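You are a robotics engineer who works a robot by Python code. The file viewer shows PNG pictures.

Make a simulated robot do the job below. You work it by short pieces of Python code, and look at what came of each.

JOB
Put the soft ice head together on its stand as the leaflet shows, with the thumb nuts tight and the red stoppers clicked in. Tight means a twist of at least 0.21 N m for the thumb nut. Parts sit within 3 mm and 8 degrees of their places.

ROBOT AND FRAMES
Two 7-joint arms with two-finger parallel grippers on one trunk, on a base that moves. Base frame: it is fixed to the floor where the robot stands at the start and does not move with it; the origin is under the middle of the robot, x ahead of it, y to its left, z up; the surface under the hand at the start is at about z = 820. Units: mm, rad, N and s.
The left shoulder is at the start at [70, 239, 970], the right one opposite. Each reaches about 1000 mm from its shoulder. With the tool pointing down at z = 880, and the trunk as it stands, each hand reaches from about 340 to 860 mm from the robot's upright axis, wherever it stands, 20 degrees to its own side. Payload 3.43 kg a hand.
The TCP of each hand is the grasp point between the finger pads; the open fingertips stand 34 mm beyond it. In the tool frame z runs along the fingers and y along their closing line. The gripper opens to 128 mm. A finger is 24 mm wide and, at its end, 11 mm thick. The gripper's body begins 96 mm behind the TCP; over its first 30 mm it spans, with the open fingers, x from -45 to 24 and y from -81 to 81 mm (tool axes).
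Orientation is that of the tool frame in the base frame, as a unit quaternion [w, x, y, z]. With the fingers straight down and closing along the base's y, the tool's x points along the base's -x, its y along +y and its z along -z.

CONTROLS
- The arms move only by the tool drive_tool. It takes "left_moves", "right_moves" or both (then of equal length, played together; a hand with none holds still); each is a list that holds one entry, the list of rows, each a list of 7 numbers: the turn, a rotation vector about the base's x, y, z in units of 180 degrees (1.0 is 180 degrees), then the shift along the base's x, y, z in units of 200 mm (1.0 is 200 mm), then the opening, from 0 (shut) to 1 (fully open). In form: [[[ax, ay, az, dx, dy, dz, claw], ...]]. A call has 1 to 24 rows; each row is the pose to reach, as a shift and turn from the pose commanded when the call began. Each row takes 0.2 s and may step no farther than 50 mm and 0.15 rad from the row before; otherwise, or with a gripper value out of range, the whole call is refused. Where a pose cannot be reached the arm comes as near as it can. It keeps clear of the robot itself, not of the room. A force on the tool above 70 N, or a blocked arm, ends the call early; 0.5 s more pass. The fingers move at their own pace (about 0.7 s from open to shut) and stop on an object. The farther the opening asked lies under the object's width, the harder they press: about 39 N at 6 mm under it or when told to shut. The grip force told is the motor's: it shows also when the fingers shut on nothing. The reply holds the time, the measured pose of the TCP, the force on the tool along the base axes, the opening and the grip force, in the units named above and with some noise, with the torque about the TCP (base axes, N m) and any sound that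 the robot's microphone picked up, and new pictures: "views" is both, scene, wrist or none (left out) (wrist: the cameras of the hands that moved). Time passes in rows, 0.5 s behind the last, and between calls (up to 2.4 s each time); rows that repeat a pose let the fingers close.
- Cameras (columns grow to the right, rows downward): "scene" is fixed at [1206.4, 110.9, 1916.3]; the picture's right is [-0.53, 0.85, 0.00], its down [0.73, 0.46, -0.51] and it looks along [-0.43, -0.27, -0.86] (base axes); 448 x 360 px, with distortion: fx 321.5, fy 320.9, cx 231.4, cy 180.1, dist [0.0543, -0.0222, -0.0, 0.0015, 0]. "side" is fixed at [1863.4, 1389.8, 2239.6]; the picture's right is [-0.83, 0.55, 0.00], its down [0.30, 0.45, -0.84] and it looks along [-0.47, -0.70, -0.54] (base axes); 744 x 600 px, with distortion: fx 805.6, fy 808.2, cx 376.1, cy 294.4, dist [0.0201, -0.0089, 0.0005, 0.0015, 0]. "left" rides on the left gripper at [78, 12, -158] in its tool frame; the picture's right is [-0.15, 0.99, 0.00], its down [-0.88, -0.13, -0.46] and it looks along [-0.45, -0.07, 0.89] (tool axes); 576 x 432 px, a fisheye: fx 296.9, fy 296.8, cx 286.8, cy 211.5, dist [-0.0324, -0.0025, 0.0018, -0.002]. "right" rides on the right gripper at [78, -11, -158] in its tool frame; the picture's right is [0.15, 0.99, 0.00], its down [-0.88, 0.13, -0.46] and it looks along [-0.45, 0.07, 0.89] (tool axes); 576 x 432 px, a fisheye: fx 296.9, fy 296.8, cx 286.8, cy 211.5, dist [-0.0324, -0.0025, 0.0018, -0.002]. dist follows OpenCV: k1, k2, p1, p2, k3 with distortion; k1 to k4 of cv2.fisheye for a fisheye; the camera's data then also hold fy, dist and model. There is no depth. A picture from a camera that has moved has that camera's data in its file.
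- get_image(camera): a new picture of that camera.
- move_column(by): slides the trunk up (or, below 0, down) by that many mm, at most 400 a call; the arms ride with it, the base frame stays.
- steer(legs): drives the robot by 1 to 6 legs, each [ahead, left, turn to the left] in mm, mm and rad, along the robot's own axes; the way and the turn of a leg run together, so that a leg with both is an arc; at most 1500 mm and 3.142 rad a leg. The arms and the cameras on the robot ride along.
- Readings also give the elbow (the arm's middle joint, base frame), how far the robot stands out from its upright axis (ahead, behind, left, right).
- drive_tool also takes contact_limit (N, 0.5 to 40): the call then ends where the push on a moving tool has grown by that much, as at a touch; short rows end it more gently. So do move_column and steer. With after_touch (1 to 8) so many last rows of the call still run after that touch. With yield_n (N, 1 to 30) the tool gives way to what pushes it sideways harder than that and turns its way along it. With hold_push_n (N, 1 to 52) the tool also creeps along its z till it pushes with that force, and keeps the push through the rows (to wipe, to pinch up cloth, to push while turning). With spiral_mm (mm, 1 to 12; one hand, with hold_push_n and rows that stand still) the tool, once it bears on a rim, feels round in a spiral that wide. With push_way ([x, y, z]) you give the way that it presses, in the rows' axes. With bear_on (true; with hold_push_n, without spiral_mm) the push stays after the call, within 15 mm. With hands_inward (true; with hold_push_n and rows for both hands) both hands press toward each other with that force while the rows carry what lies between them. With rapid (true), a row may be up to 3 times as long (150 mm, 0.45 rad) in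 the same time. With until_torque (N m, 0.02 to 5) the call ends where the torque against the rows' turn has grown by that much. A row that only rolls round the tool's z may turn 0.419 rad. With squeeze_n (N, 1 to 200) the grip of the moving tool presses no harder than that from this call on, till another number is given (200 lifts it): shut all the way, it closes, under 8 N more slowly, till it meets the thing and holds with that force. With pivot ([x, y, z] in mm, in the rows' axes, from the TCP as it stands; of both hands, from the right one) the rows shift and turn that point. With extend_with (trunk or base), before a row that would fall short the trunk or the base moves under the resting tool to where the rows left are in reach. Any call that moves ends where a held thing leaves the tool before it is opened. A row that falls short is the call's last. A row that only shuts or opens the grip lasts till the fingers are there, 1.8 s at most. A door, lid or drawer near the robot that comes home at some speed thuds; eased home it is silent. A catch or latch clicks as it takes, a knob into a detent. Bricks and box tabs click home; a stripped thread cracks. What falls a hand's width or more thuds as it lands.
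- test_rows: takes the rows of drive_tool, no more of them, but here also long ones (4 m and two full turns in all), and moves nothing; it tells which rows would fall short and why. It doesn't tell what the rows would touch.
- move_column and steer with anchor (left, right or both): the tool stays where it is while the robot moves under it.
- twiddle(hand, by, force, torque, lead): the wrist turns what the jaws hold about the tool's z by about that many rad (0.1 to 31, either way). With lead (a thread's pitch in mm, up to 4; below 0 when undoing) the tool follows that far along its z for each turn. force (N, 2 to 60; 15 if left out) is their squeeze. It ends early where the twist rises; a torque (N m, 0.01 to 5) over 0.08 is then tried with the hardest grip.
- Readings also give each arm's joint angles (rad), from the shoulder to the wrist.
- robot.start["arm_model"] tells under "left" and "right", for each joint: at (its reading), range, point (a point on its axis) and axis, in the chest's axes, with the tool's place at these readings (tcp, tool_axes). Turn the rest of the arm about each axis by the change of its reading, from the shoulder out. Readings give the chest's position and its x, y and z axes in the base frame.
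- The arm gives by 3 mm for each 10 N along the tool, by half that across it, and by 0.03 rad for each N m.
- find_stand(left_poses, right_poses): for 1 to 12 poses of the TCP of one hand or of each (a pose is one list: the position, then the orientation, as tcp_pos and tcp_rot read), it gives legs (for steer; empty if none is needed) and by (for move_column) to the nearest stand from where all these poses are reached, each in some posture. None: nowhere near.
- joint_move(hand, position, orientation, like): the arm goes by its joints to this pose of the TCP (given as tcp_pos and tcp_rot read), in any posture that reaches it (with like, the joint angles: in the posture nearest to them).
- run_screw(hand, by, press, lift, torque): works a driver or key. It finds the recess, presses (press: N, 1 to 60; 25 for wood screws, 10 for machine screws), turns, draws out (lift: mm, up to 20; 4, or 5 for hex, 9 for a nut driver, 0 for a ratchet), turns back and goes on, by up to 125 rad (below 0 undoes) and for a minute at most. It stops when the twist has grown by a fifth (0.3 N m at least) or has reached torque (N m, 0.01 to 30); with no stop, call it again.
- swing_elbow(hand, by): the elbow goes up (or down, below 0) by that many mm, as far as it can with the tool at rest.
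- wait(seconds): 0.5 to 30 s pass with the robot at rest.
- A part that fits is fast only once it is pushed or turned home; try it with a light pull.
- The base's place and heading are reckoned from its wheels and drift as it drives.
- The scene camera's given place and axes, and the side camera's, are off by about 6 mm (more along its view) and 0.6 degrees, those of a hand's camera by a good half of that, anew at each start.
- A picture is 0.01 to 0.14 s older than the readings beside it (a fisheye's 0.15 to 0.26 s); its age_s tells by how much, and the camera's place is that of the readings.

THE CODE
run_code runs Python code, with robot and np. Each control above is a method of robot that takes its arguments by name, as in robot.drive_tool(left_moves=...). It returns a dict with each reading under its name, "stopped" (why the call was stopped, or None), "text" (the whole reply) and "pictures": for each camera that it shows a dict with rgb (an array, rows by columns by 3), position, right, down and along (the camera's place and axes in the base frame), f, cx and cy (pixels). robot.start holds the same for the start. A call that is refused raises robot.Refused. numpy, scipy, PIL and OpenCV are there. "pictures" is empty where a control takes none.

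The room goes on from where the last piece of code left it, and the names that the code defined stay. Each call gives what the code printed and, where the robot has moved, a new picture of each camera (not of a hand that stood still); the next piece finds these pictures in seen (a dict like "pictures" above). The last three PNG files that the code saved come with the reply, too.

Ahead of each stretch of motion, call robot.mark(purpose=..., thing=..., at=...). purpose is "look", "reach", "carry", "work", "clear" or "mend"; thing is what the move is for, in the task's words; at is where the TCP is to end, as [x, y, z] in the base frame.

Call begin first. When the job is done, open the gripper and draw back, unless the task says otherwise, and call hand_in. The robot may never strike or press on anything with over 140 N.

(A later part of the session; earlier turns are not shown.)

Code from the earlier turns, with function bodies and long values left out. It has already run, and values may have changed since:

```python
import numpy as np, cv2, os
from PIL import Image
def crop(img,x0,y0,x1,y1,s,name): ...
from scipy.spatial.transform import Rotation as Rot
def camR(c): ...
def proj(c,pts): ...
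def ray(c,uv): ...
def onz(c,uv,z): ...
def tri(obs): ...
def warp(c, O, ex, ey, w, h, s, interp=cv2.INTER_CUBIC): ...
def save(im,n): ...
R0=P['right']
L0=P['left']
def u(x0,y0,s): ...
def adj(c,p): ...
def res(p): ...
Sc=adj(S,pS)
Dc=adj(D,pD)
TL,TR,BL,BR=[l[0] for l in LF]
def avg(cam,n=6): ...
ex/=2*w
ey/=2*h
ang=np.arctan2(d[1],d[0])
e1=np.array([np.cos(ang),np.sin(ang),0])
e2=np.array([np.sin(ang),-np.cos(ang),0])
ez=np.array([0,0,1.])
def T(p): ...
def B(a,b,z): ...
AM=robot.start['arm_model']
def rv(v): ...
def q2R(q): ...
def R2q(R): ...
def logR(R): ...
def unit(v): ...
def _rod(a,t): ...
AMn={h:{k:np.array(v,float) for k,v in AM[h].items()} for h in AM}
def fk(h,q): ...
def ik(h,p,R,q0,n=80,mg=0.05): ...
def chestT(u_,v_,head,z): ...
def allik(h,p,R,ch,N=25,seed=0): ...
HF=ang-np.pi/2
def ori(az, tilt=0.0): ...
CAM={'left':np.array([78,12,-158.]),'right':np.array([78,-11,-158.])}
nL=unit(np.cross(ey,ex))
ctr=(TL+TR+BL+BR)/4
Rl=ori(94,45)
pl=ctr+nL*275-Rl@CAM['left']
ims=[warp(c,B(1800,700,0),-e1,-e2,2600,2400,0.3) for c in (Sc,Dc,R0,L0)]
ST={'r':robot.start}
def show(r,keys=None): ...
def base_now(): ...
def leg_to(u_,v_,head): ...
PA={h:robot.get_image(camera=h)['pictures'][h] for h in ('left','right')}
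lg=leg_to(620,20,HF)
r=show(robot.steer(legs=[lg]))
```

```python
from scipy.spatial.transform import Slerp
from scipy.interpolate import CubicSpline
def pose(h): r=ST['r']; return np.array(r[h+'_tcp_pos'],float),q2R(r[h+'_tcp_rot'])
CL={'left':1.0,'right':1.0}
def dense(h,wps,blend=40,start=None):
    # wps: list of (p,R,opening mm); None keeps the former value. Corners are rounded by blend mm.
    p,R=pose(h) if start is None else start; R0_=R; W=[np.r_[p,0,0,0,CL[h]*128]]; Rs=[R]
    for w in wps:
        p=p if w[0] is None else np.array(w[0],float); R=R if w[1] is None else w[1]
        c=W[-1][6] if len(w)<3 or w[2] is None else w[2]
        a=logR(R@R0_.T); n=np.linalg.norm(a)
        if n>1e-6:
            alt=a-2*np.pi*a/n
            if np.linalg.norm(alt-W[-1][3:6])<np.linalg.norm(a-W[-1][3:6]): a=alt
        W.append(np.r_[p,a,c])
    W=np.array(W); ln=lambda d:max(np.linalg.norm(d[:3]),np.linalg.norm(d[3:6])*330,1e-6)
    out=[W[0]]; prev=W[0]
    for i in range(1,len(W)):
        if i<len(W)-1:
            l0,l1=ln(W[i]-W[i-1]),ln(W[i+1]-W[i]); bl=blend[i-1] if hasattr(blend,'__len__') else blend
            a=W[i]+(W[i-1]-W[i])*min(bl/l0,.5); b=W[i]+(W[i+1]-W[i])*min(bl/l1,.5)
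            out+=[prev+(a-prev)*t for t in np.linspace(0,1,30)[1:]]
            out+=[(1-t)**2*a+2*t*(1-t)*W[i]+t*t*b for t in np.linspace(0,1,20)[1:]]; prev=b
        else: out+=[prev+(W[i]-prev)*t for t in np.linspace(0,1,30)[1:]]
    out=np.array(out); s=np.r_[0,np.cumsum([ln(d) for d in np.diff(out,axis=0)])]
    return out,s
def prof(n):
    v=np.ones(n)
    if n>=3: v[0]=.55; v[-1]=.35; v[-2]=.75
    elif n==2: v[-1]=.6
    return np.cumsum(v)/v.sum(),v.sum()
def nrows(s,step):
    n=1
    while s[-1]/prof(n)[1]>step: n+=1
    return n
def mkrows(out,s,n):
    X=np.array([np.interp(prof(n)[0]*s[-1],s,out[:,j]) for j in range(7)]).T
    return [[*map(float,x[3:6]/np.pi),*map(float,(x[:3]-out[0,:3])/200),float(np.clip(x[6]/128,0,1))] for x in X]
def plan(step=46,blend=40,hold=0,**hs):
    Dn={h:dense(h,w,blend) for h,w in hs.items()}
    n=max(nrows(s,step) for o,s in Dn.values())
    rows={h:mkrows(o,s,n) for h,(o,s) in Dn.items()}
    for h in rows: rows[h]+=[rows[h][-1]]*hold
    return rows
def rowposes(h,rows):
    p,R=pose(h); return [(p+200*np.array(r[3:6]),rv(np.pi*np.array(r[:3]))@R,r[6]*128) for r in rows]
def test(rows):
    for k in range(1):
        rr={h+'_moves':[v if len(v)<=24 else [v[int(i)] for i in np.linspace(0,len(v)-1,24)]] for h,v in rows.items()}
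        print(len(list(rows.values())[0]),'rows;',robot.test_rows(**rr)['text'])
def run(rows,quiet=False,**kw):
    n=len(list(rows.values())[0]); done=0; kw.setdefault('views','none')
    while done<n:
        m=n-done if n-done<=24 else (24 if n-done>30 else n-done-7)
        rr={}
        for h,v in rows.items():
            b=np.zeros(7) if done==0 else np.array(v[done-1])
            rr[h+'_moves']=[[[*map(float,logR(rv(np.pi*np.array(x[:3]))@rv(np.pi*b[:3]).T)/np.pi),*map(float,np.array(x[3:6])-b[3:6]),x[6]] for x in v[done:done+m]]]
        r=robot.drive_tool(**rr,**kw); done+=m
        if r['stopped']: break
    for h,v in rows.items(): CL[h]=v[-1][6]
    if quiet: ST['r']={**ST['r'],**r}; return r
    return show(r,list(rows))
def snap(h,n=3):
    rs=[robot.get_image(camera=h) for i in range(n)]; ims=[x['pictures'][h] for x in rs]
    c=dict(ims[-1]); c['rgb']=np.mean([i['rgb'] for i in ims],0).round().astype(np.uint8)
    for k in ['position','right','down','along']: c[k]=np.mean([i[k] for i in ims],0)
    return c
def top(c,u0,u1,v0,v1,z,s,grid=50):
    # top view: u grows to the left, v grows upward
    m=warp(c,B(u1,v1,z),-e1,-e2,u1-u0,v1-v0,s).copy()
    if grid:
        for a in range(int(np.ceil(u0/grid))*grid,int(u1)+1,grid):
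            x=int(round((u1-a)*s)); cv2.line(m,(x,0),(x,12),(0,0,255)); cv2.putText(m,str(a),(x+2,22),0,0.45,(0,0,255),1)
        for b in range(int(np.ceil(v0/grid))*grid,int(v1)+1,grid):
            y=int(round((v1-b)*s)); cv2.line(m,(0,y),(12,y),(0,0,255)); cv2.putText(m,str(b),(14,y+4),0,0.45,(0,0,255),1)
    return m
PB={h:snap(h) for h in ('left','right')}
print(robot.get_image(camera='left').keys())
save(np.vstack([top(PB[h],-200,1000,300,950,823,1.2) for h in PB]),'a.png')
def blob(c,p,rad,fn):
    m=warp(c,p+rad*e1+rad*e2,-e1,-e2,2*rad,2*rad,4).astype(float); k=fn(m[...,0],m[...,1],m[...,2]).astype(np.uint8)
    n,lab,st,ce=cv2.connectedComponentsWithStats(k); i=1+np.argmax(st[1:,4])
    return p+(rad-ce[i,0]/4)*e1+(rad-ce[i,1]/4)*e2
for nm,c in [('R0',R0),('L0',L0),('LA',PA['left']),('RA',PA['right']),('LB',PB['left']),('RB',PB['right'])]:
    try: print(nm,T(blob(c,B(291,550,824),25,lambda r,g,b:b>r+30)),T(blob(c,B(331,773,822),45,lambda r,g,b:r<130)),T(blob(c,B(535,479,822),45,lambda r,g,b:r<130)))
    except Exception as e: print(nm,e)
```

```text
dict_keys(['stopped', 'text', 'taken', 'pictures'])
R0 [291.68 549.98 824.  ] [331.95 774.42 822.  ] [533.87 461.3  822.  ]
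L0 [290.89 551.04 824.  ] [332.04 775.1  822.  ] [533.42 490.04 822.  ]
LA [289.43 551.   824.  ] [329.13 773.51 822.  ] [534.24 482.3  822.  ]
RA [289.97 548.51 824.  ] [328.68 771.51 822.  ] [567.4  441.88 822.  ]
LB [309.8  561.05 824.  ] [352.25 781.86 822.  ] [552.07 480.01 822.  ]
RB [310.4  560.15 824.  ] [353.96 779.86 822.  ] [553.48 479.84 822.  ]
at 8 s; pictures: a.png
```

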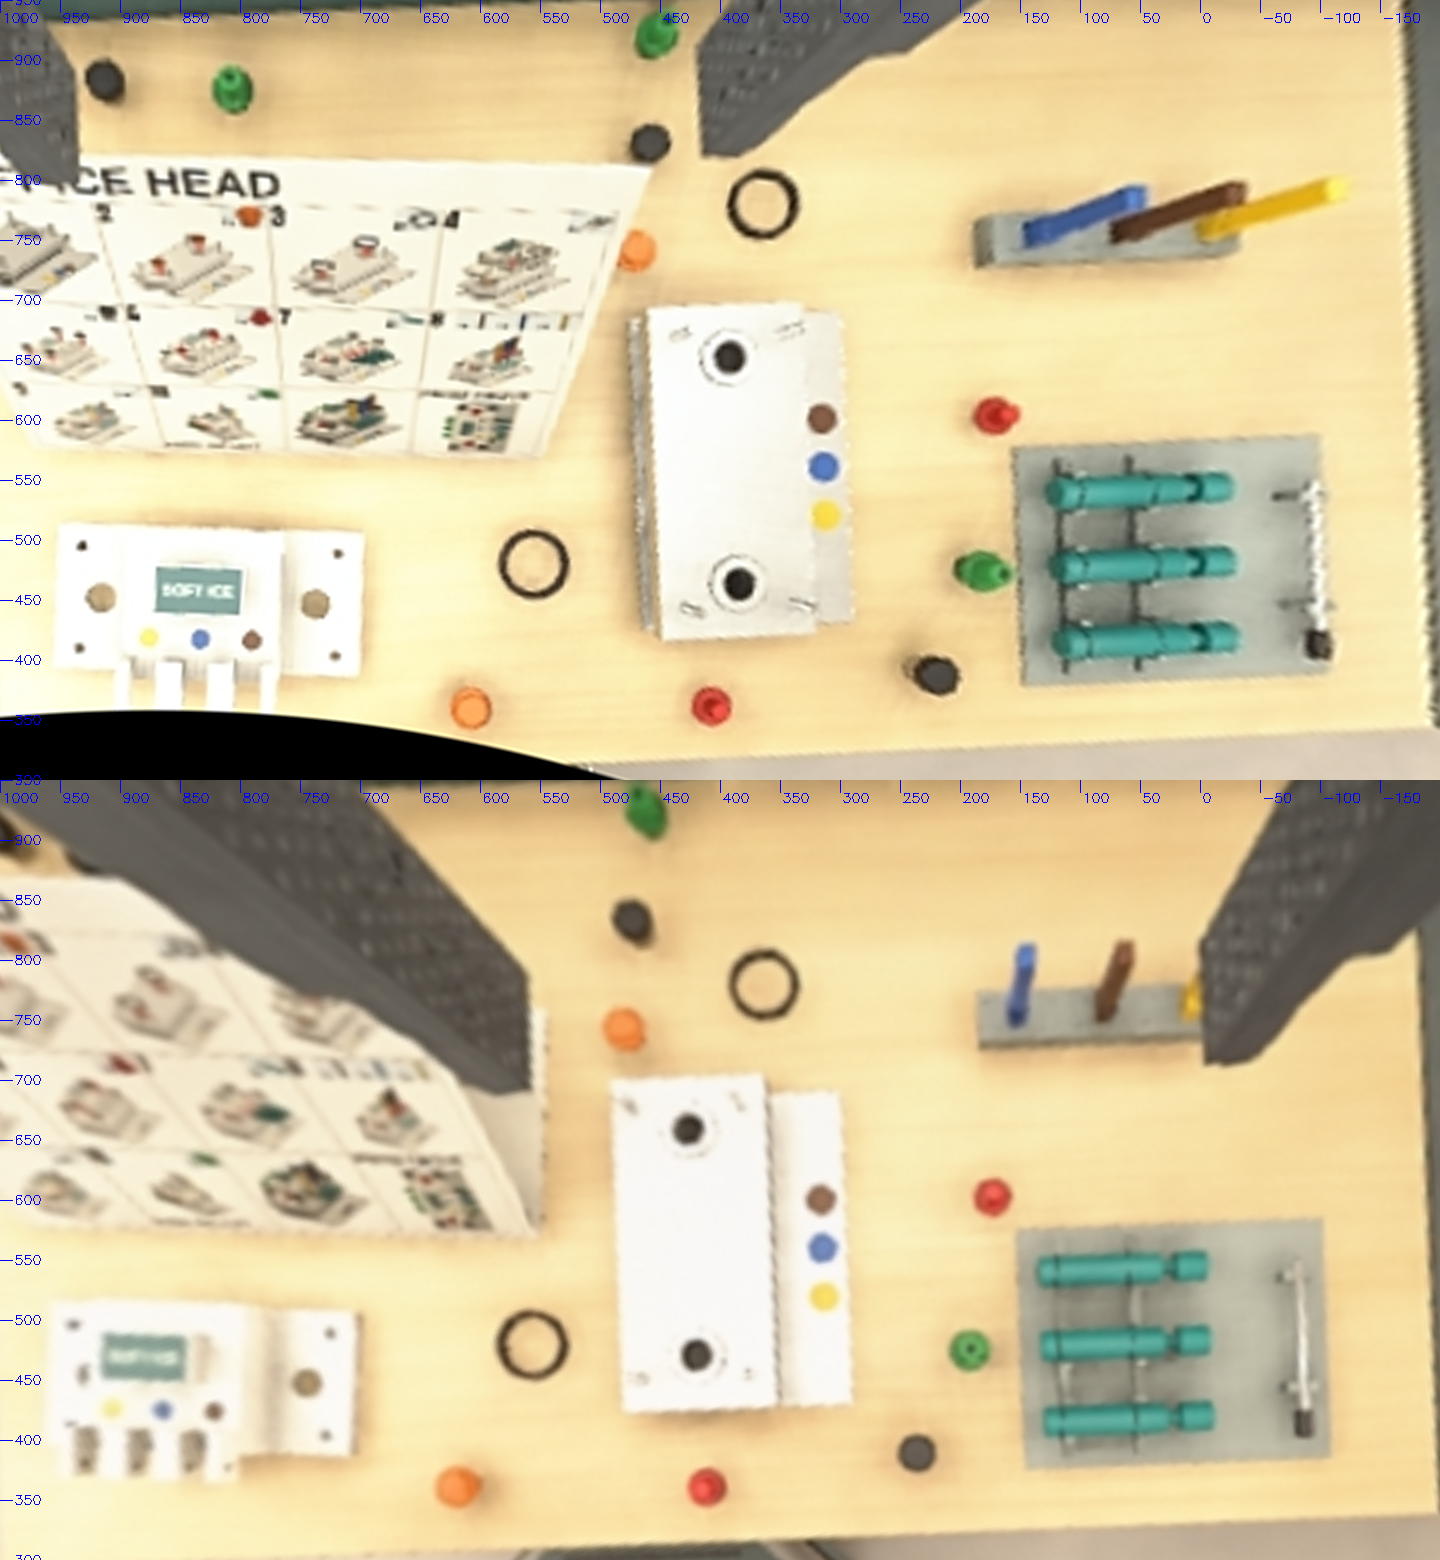

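```python
O=np.zeros(3); e1_0,e2_0=e1.copy(),e2.copy()
def T(p): p=np.asarray(p,float)-O; return np.array([p@e1,p@e2,p[2]])
def Td(p): p=np.asarray(p,float); return np.array([p@e1,p@e2,p[2]])
def B(a,b=None,z=None):
    if b is None: a,b,z=a
    return O+a*e1+b*e2+z*ez
def Bd(a,b,z): return a*e1+b*e2+z*ez
LFT=[T(x) for x in (TL,TR,BL,BR)]
def show(r,keys=None):
    ST['r']={**ST['r'],**r}
    out=[]
    for h in ('left','right'):
        if h+'_tcp_pos' in r and (keys is None or h in keys):
            F=np.array(r[h+'_ft_force']); M=np.array(r[h+'_ft_torque'])
            out.append(f"{h}: T={np.round(T(r[h+'_tcp_pos']),1)} F={np.round(Td(F),1)} M={np.round(Td(M),2)} w={r[h+'_gripper_width']} g={r[h+'_grasp_force']} q={r[h+'_joint angles']} el={np.round(T(r[h+'_elbow']))}")
    print('t',r.get('time_s'),'stopped:',r.get('stopped')); print('\n'.join(out))
    extra=[l for l in r['text'].split('\n') if not l.startswith(('left_','right_','time_s','trunk travel','robot x','stands out','chest'))]
    if extra: print(extra)
    return r
isblue=lambda r,g,b:b>r+30
isdark=lambda r,g,b:r<140
isyel=lambda r,g,b:(r-b>105)&(g>160)&(r-g<45)
isbrown=lambda r,g,b:(r<185)&(r-b>25)&(g<140)
def blob2(c,p,rad,fn):
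    for i in range(3): p=blob(c,p,rad,fn)
    return p
LM={'blue':((291,550,824),25,isblue),'brown':((291,590,824),22,isbrown),'ring1':((331,773,823),45,isdark),'ring2':((535,479,823),45,isdark)}
old={k:np.mean([blob2(c,B(v[0]),v[1],v[2]) for c in cs],0) for (k,v),cs in zip(LM.items(),[(R0,L0),(R0,L0),(R0,L0),(PA['left'],)])}
new={k:[blob2(c,B(v[0])+Bd(22,6,0),v[1],v[2]) for c in PB.values()] for k,v in LM.items()}
for k in LM: print(k,T(old[k]),T(new[k][0]),T(new[k][1]))
def reanchor(tab,obs):
    # tab: table coords, obs: base coords
    global O,e1,e2,HF
    A=np.array(tab)[:,:2]*[1,-1]; Q=np.array(obs)[:,:2]; a=A-A.mean(0); q=Q-Q.mean(0)
    th=np.arctan2((a[:,0]*q[:,1]-a[:,1]*q[:,0]).sum(),(a*q).sum())
    e1=np.array([np.cos(th),np.sin(th),0]); e2=np.array([np.sin(th),-np.cos(th),0]); HF=th-np.pi/2
    m=np.array(tab).mean(0); O=np.r_[Q.mean(0),0]-m[0]*e1-m[1]*e2
    print('angle',np.degrees(th),'O',O,'res',[np.round(T(o)[:2]-t[:2],1).tolist() for o,t in zip(obs,np.array(tab))])
tab=[T(old[k]) for k in LM]; obs=[np.mean(new[k],0) for k in LM]
reanchor(tab,obs)
print('base',T([*base_now()[:2],0]),np.degrees(base_now()[2]-HF))
save(np.vstack([top(PB[h],-200,1000,300,950,823,1.2) for h in PB]),'a.png')
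TL,TR,BL,BR=[B(x) for x in LFT]
ex=unit(TR-TL+BR-BL); ey=unit(BL-TL+BR-TR); nL=unit(np.cross(ey,ex)); ctr=(TL+TR+BL+BR)/4
Rl=ori(94,45); pl=ctr+nL*265-Rl@CAM['left']
rows=plan(left=[(B(700,540,1200),ori(93,30),None),(pl,Rl,None)],blend=150); test(rows)
for p,R,c in rowposes('left',rows['left']): print(T(p),round((p+34*R[:,2]-ctr)@nL))
```

```text
blue [291.29 550.52 824.  ] [314.35 561.08 824.  ] [314.61 560.03 824.  ]
brown [291.37 590.77 824.  ] [316.   601.13 824.  ] [316.21 600.26 824.  ]
ring1 [331.92 773.82 823.  ] [364.09 780.04 823.  ] [363.4  780.05 823.  ]
ring2 [534.22 481.86 823.  ] [554.76 480.13 823.  ] [557.46 479.67 823.  ]
angle 33.843033710343434 O [ 12.15 -17.68   0.  ] res [[-0.3, 1.0], [-0.4, 0.9], [-0.7, -1.0], [1.5, -1.0]]
base [618.1   41.25   0.  ] -0.10748919219027797
11 rows; every row is in reach
[ 681.01  623.9  1397.49] 226
[ 684.76  607.37 1358.57] 218
[ 688.5   590.83 1319.64] 211
[ 692.32  575.29 1280.33] 203
[ 696.43  563.64 1239.74] 191
[ 700.85  557.23 1198.04] 175
[ 705.56  557.44 1155.9 ] 152
[ 710.47  565.36 1114.55] 124
[ 715.42  577.36 1074.12] 93
[ 719.13  586.35 1043.81] 70
[ 720.86  590.55 1029.66] 59
at 8 s; pictures: scene, side, a.png
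```

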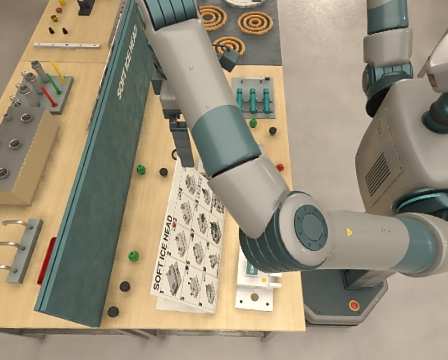

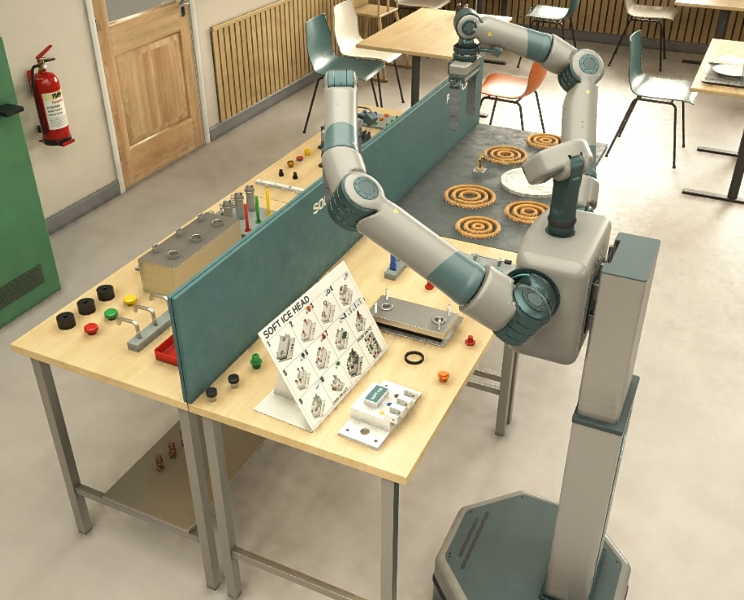

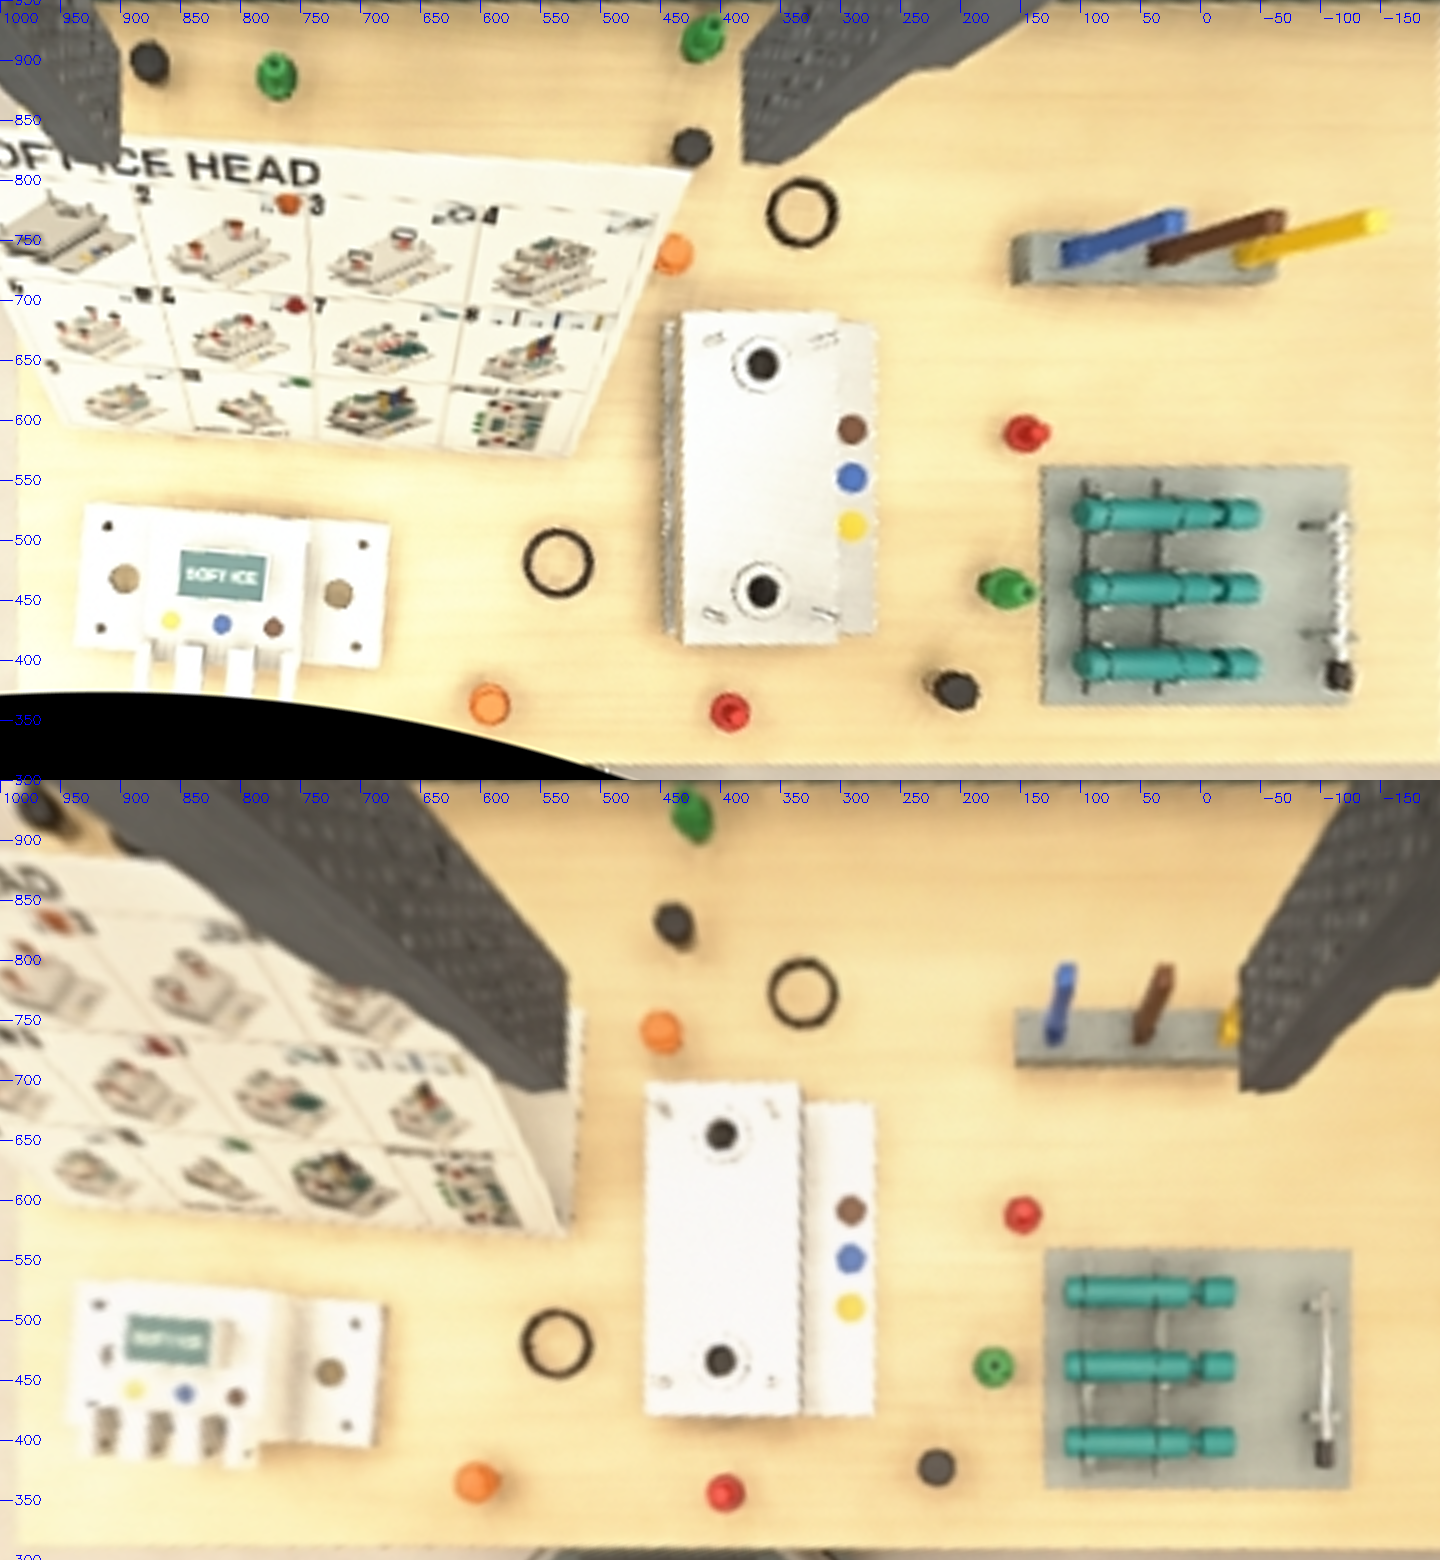

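```python
robot.mark(purpose='look',thing='leaflet',at=pl.tolist())
run(rows)
LL=snap('left',8)
save(warp(LL,TL-10*ex-10*ey,ex,ey,440,320,3.6,cv2.INTER_LANCZOS4),'a.png')
```

```text
t 11.6 stopped: None
left: T=[ 721.2  589.2 1033.1] F=[0.6 0.5 1.1] M=[-0.02 -0.01 -0.02] w=128.1 g=0.0 q=[1.719, 0.518, -1.988, 2.438, -2.503, 1.538, -1.152] el=[1041.  497. 1311.]
["left joints allow a turn about the tool's z of: [2.443, -5.061]"]
at 12 s; pictures: scene, left, side, a.png
```

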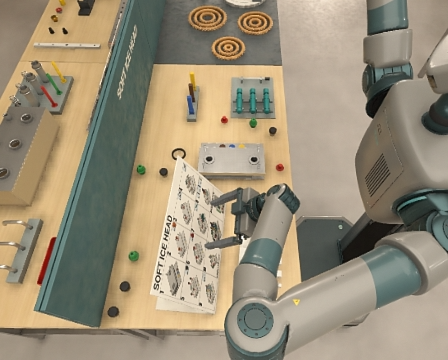

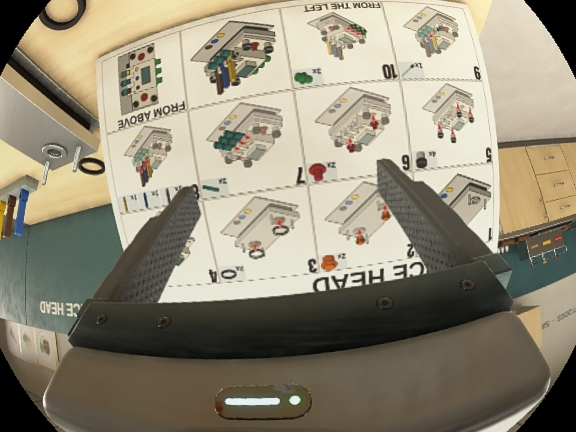

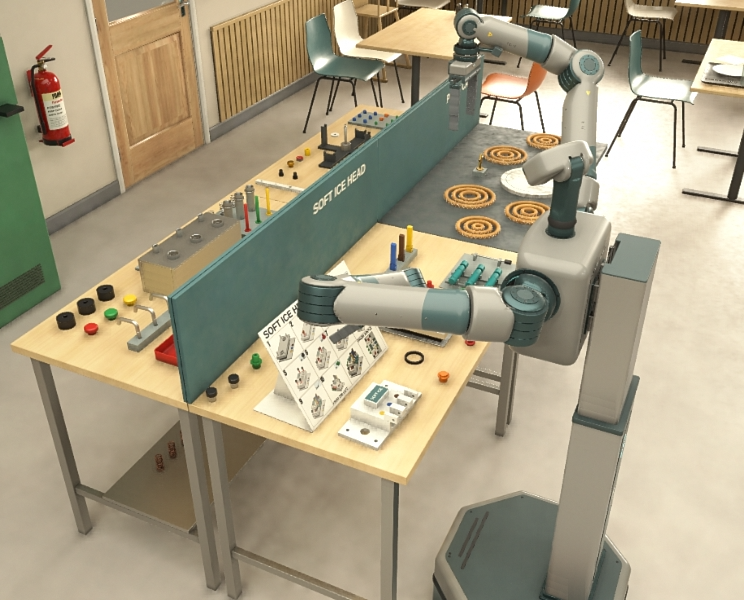

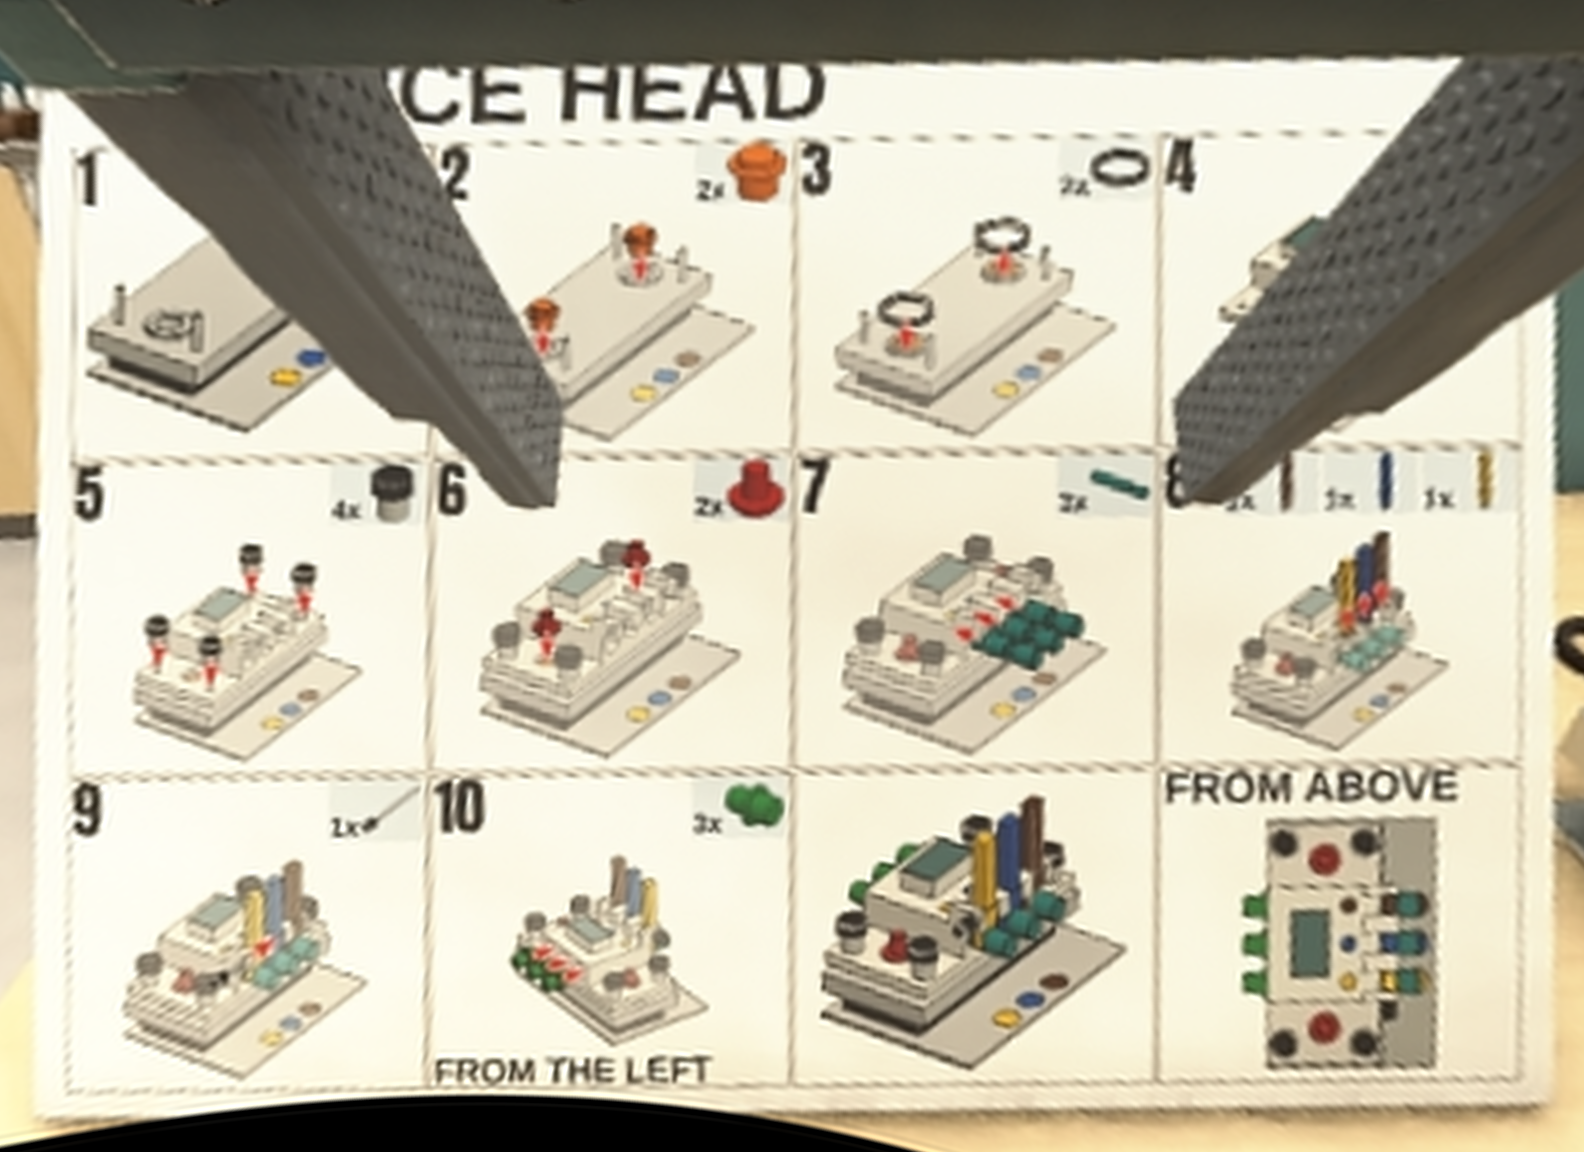

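```python
def panel(c,i,j,s=7): return warp(c,TL+(9+100.5*j)*ex+(27+88*i)*ey,ex,ey,102,90,s,cv2.INTER_LANCZOS4)
save(np.vstack([np.hstack([panel(LL,2,2),panel(LL,2,3)]),np.hstack([panel(LL,2,0),panel(LL,2,1)])]),'a.png')
save(np.vstack([np.hstack([panel(LL,1,0),panel(LL,1,1)]),np.hstack([panel(LL,1,2),panel(LL,1,3)])]),'b.png')
save(np.vstack([np.hstack([panel(LL,0,1),panel(LL,0,2)]),np.hstack([panel(PB['left'],0,3),np.array(Image.fromarray(LL['rgb'][20:220,0:140][::-1,::-1]).resize((714,630),Image.LANCZOS))])]),'c.png')
```

```text
at 12 s; pictures: a.png, b.png, c.png
```

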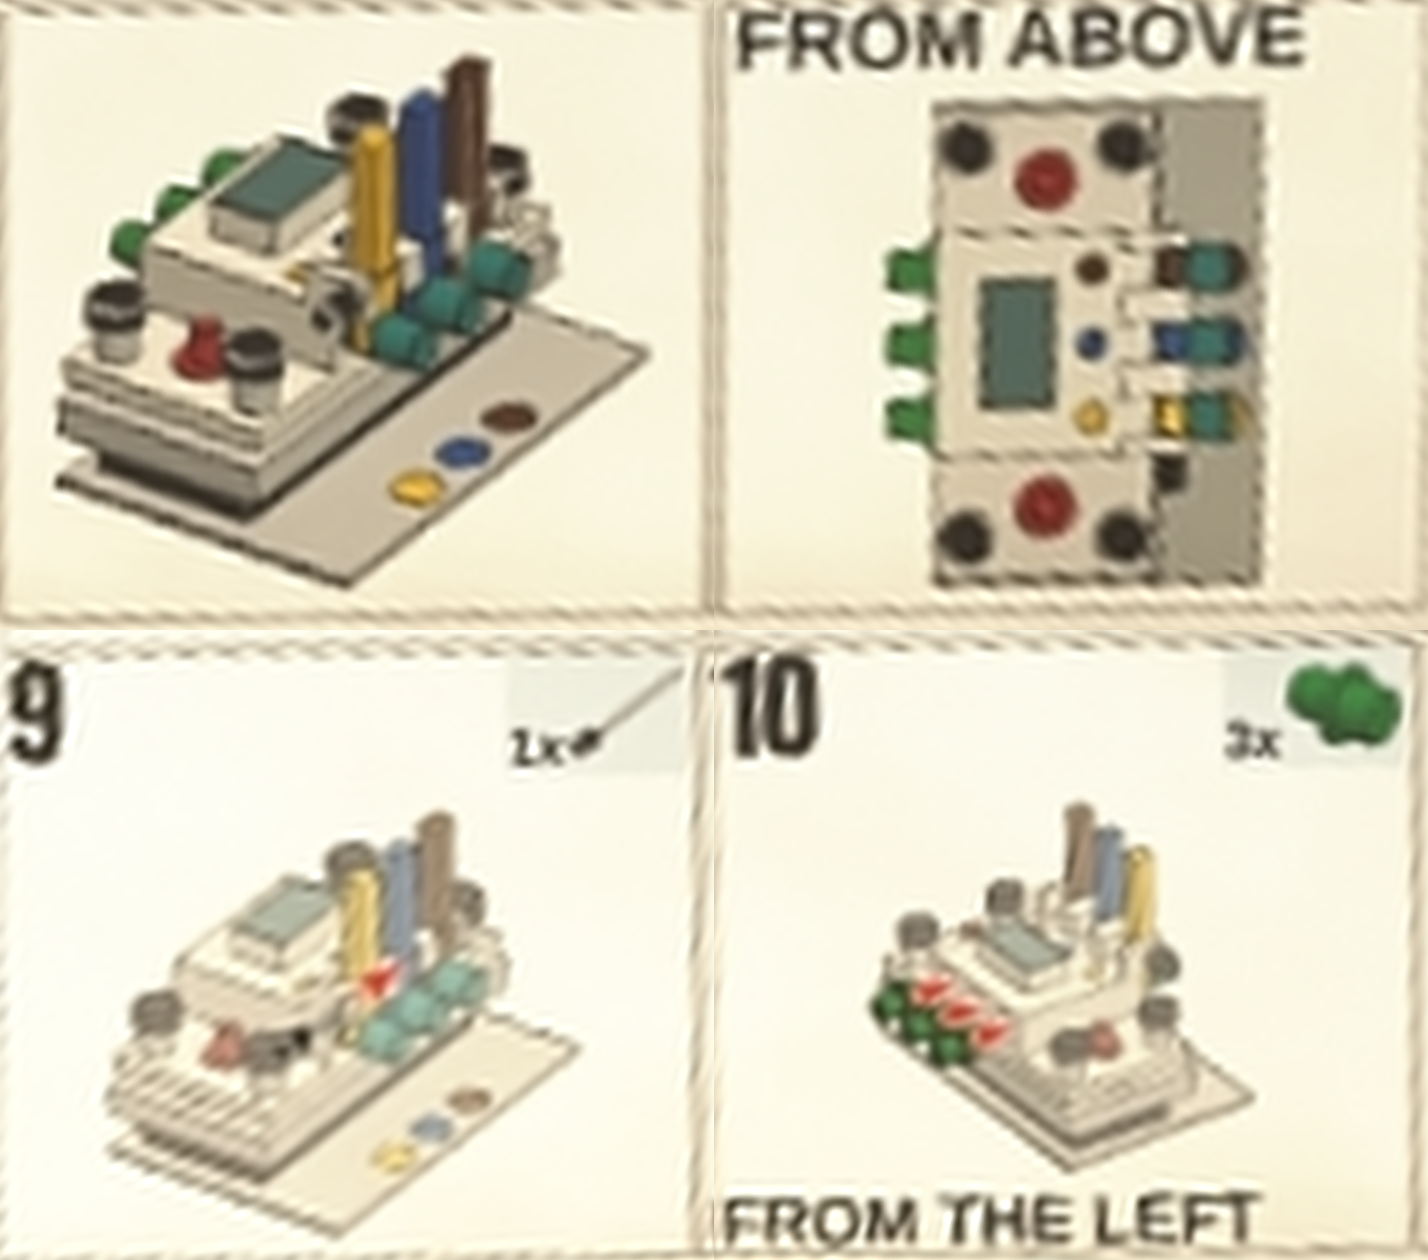

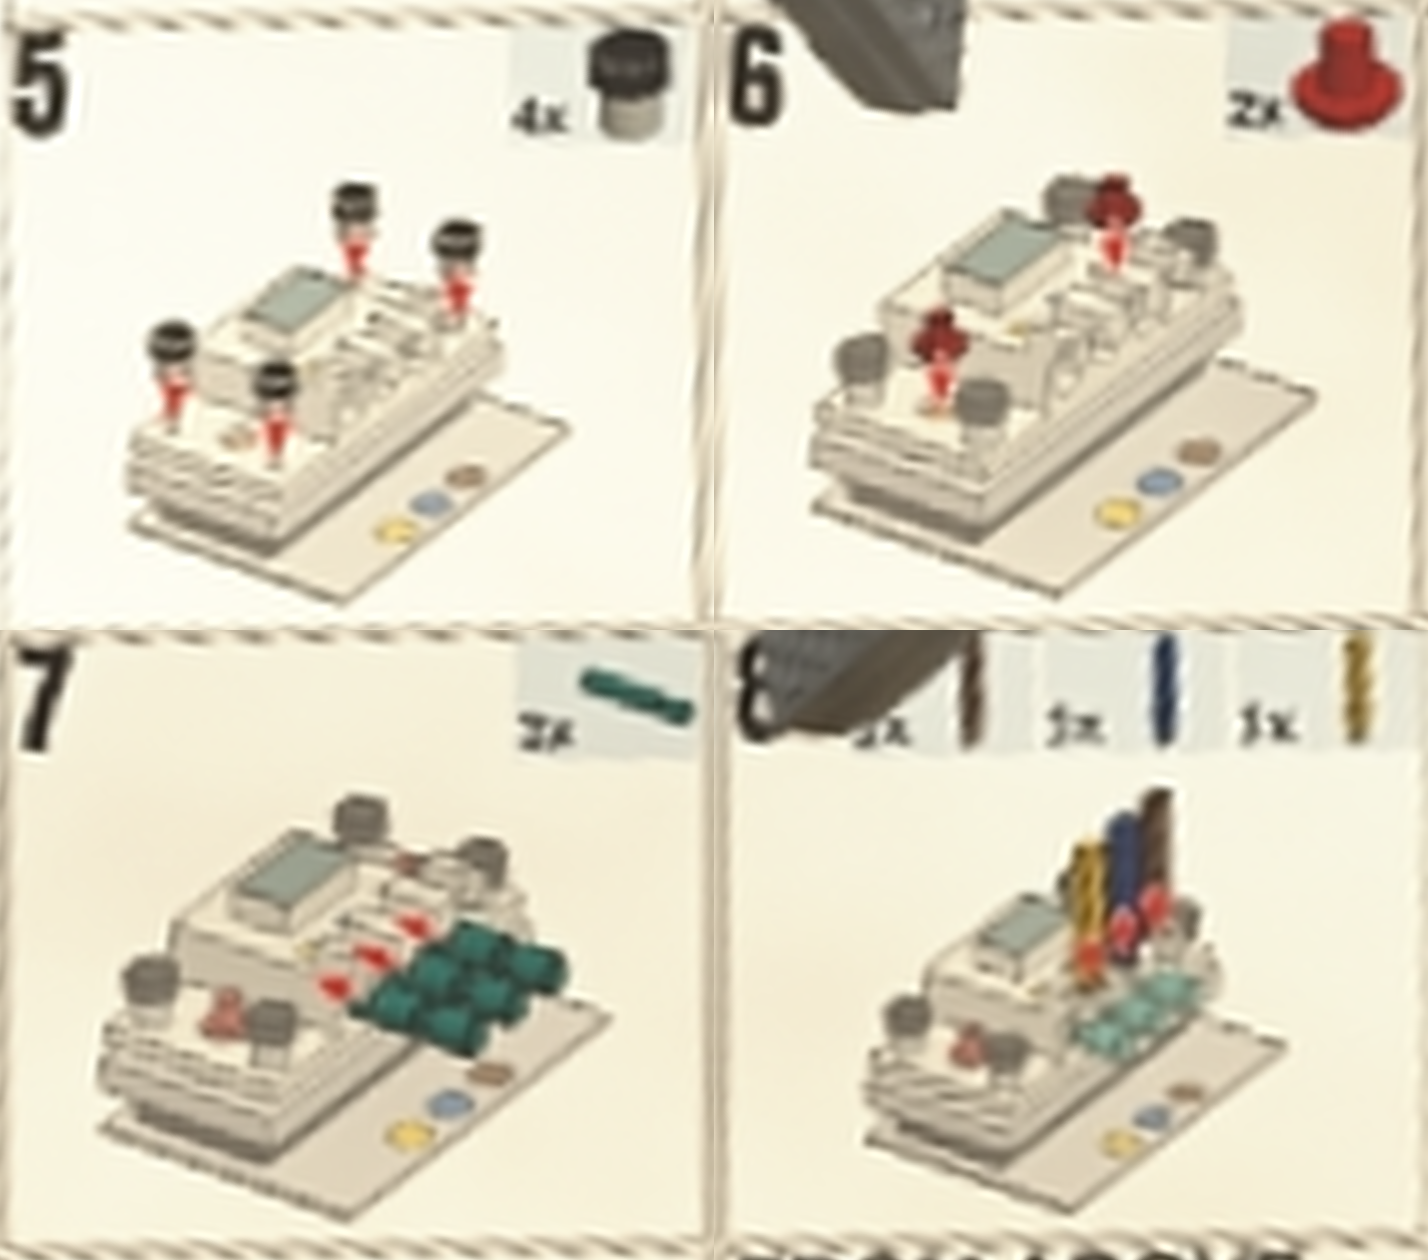

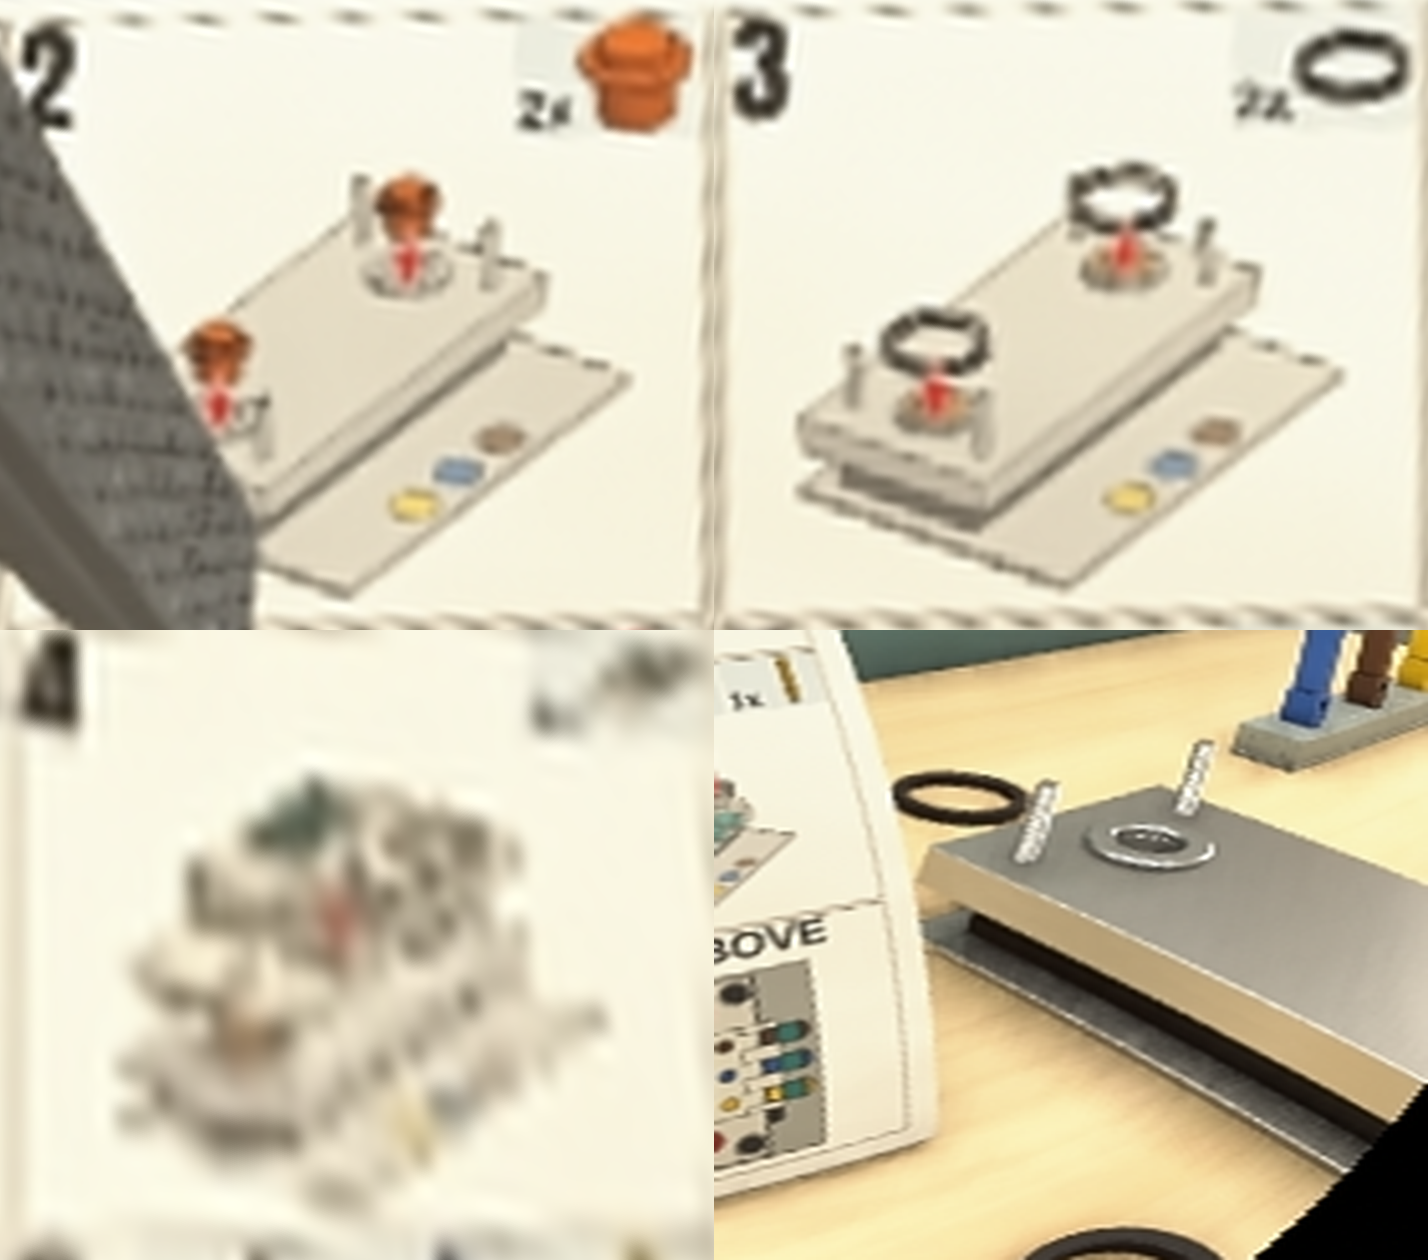

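```python
def chest_now(): r=ST['r']; return np.array(r['chest position']),np.array(r['chest axes']).T
cp,cR=chest_now(); pp,RR,_,_=fk('right',ST['r']['right_joint angles']); print(cp+cR@pp-pose('right')[0], T(cp))
def fam(h,p,R,ch=None,N=40):
    o=allik(h,p,R,ch or chest_now(),N); seen_={}
    for m,q,Ps in o:
        key=(np.sign(q[5]),q[1]>1.57)
        if key not in seen_: seen_[key]=1; print('   ',round(m,2),q,np.round(T(Ps[3])))
for nm,p,az in [('or2',(445,734,870),0),('or2',(445,734,870),40),('hole',(386,640,910),0),('pist',(0,457,880),0),('pist ins',(280,550,935),0),('pin',(-100,380,880),90),('lever',(40,735,950),0)]:
    print(nm,az); fam('right',B(p),ori(az))
```

```text
[0.37 4.18 2.67] [ 615.21   46.65 1268.1 ]
or2 0
    0.41 [ 1.13  0.44 -1.24  1.33  1.16 -1.6  -0.76] [ 221.  480. 1109.]
    0.21 [ 0.96  0.35 -0.89  1.33 -2.25  1.8   2.26] [ 252.  462. 1050.]
or2 40
code7:29: RuntimeWarning: divide by zero encountered in scalar divide
  dq*=min(1,0.4/np.abs(dq).max()); q=np.clip(q+dq,lo,hi)
    0.47 [ 1.19  0.46 -1.35  1.33  1.23 -1.54 -0.04] [ 216.  486. 1128.]
hole 0
    0.66 [ 1.57  0.7  -1.91  1.77  1.5  -1.24 -0.5 ] [ 123.  460. 1258.]
    0.36 [ 1.7   0.66 -2.11  1.77 -1.55  1.1   2.65] [ 137.  469. 1298.]
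pist 0
    0.72 [ 0.34  1.54 -0.73  1.8   1.45 -1.19 -1.31] [ -51.  148. 1243.]
    0.72 [ 0.86  1.55 -1.27  1.8  -1.68  1.17  1.84] [ -51.  150. 1249.]
    0.5 [-0.65  1.9  -0.11  1.8  -1.43  0.76  1.83] [ -30.  221. 1357.]
    0.48 [-0.67  1.94 -0.14  1.8   1.75 -0.71 -1.32] [ -24.  232. 1367.]
pist ins 0
    0.42 [ 1.13  1.05 -1.28  2.06  1.33 -1.58 -0.6 ] [  20.  333. 1175.]
    0.42 [ 1.48  1.06 -1.75  2.06 -1.73  1.37  2.58] [  18.  348. 1243.]
    0.15 [-1.01  2.41  0.41  2.06 -1.48  0.73  2.61] [ 101.  406. 1420.]
    0.05 [-0.96  2.51  0.29  2.06  1.73 -0.6  -0.56] [ 133.  419. 1446.]
pin 90
    0.64 [1.39 0.33 1.85 1.67 1.76 1.37 1.1 ] [ 208.  500. 1189.]
    0.47 [ 1.25  0.3   1.73  1.67 -1.26 -1.54 -2.  ] [ 219.  490. 1136.]
    0.21 [-0.94  2.34 -0.71  1.66  0.56  0.4   1.62] [  54.  356. 1416.]
    0.18 [-0.97  2.36 -0.73  1.67 -2.48 -0.42 -1.61] [  61.  366. 1413.]
lever 0
    0.44 [ 1.28  0.89 -1.22  0.95  1.35 -1.56 -1.55] [  63.  398. 1195.]
    0.44 [ 1.27  0.89 -1.2   0.95 -1.8   1.57  1.59] [  64.  398. 1193.]
at 12 s; pictures: none, as the robot has not moved
```

```python
q0=np.array(ST['r']['right_joint angles']); cp,cR=chest_now()
for tp in [(330,620,1150),(300,560,1200)]:
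  for seed in [[1.6,0.7,-1.7,1.6,1.3,-1.4,-0.6],[-0.3,2.3,0.3,1.6,1.6,-0.9,-0.6],[0.3,2.0,-0.6,1.6,1.6,-1.2,-0.6]]:
    q,e=ik('right',cR.T@(B(tp)-cp),cR.T@ori(0),seed); print(tp,q,round(e,4),T(cp+cR@fk('right',q)[2][3]))
    print('   ',[np.round(T(cp+cR@fk('right',q0+(q-q0)*t)[0])).astype(int).tolist() for t in np.linspace(0,1,7)])
for az in (60,30,0):
    test(plan(right=[(B(400,700,1150),ori(az),50),(B(445,734,950),ori(az),50)]))
```

```text
(330, 620, 1150) [ 1.8   0.87 -1.57  1.83  1.76 -1.7  -0.59] 0.0 [  71.44  407.39 1337.58]
    [[214, 486, 1472], [201, 518, 1506], [102, 569, 1568], [-13, 659, 1502], [44, 768, 1330], [235, 760, 1187], [330, 620, 1150]]
(330, 620, 1150) [-0.73  2.52  0.62  1.83  2.17 -1.11 -0.83] 0.0 [ 141.2   372.14 1517.61]
    [[214, 486, 1472], [371, 544, 1469], [467, 616, 1521], [466, 723, 1534], [404, 804, 1439], [345, 773, 1270], [330, 620, 1150]]
(330, 620, 1150) [-0.78  2.46  0.72  1.83  2.1  -1.19 -0.78] 0.0002 [ 124.53  375.36 1497.05]
    [[214, 486, 1472], [372, 547, 1470], [466, 620, 1524], [464, 726, 1539], [402, 806, 1442], [346, 774, 1271], [330, 620, 1150]]
(300, 560, 1200) [ 1.9   0.99 -1.54  1.97  1.87 -1.78 -0.55] 0.0003 [  37.67  362.06 1355.8 ]
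    [[214, 486, 1472], [216, 510, 1516], [125, 549, 1596], [5, 626, 1549], [48, 726, 1385], [223, 709, 1241], [300, 560, 1200]]
(300, 560, 1200) [-0.5   2.45  0.51  1.97  2.23 -1.16 -0.87] 0.0007 [ 115.34  301.73 1552.57]
    [[214, 486, 1472], [369, 533, 1475], [459, 595, 1535], [450, 691, 1558], [379, 762, 1470], [316, 721, 1310], [300, 560, 1200]]
(300, 560, 1200) [-0.57  2.37  0.64  1.97  2.15 -1.25 -0.8 ] 0.0 [  92.02  308.3  1524.3 ]
    [[214, 486, 1472], [370, 537, 1476], [458, 599, 1541], [445, 695, 1566], [375, 765, 1475], [317, 722, 1311], [300, 560, 1200]]
16 rows; right hand would fall short: row 11, 12, 13, 14, 15, 16 (row 11: joint 1, 2 at its end (1 is at the shoulder); short by 12.0 mm and 0.0 rad; another posture of the arm reaches the last pose; with extend_with the robot looks for a place from which the rows are in reach)
16 rows; right hand would fall short: row 9, 10, 11, 12, 13, 14, 15, 16 (row 9: joint 1, 7 at its end (1 is at the shoulder); short by 43.0 mm and 0.105 rad; another posture of the arm reaches the last pose; with extend_with the robot looks for a place from which the rows are in reach)
17 rows; right hand would fall short: row 7, 8, 9, 10, 11, 12, 13, 14, 15, 16, 17 (row 7: joint 1, 7 at its end (1 is at the shoulder); short by 23.0 mm and 0.087 rad; another posture of the arm reaches the last pose; with extend_with the robot looks for a place from which the rows are in reach)
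at 12 s; pictures: scene, side
```

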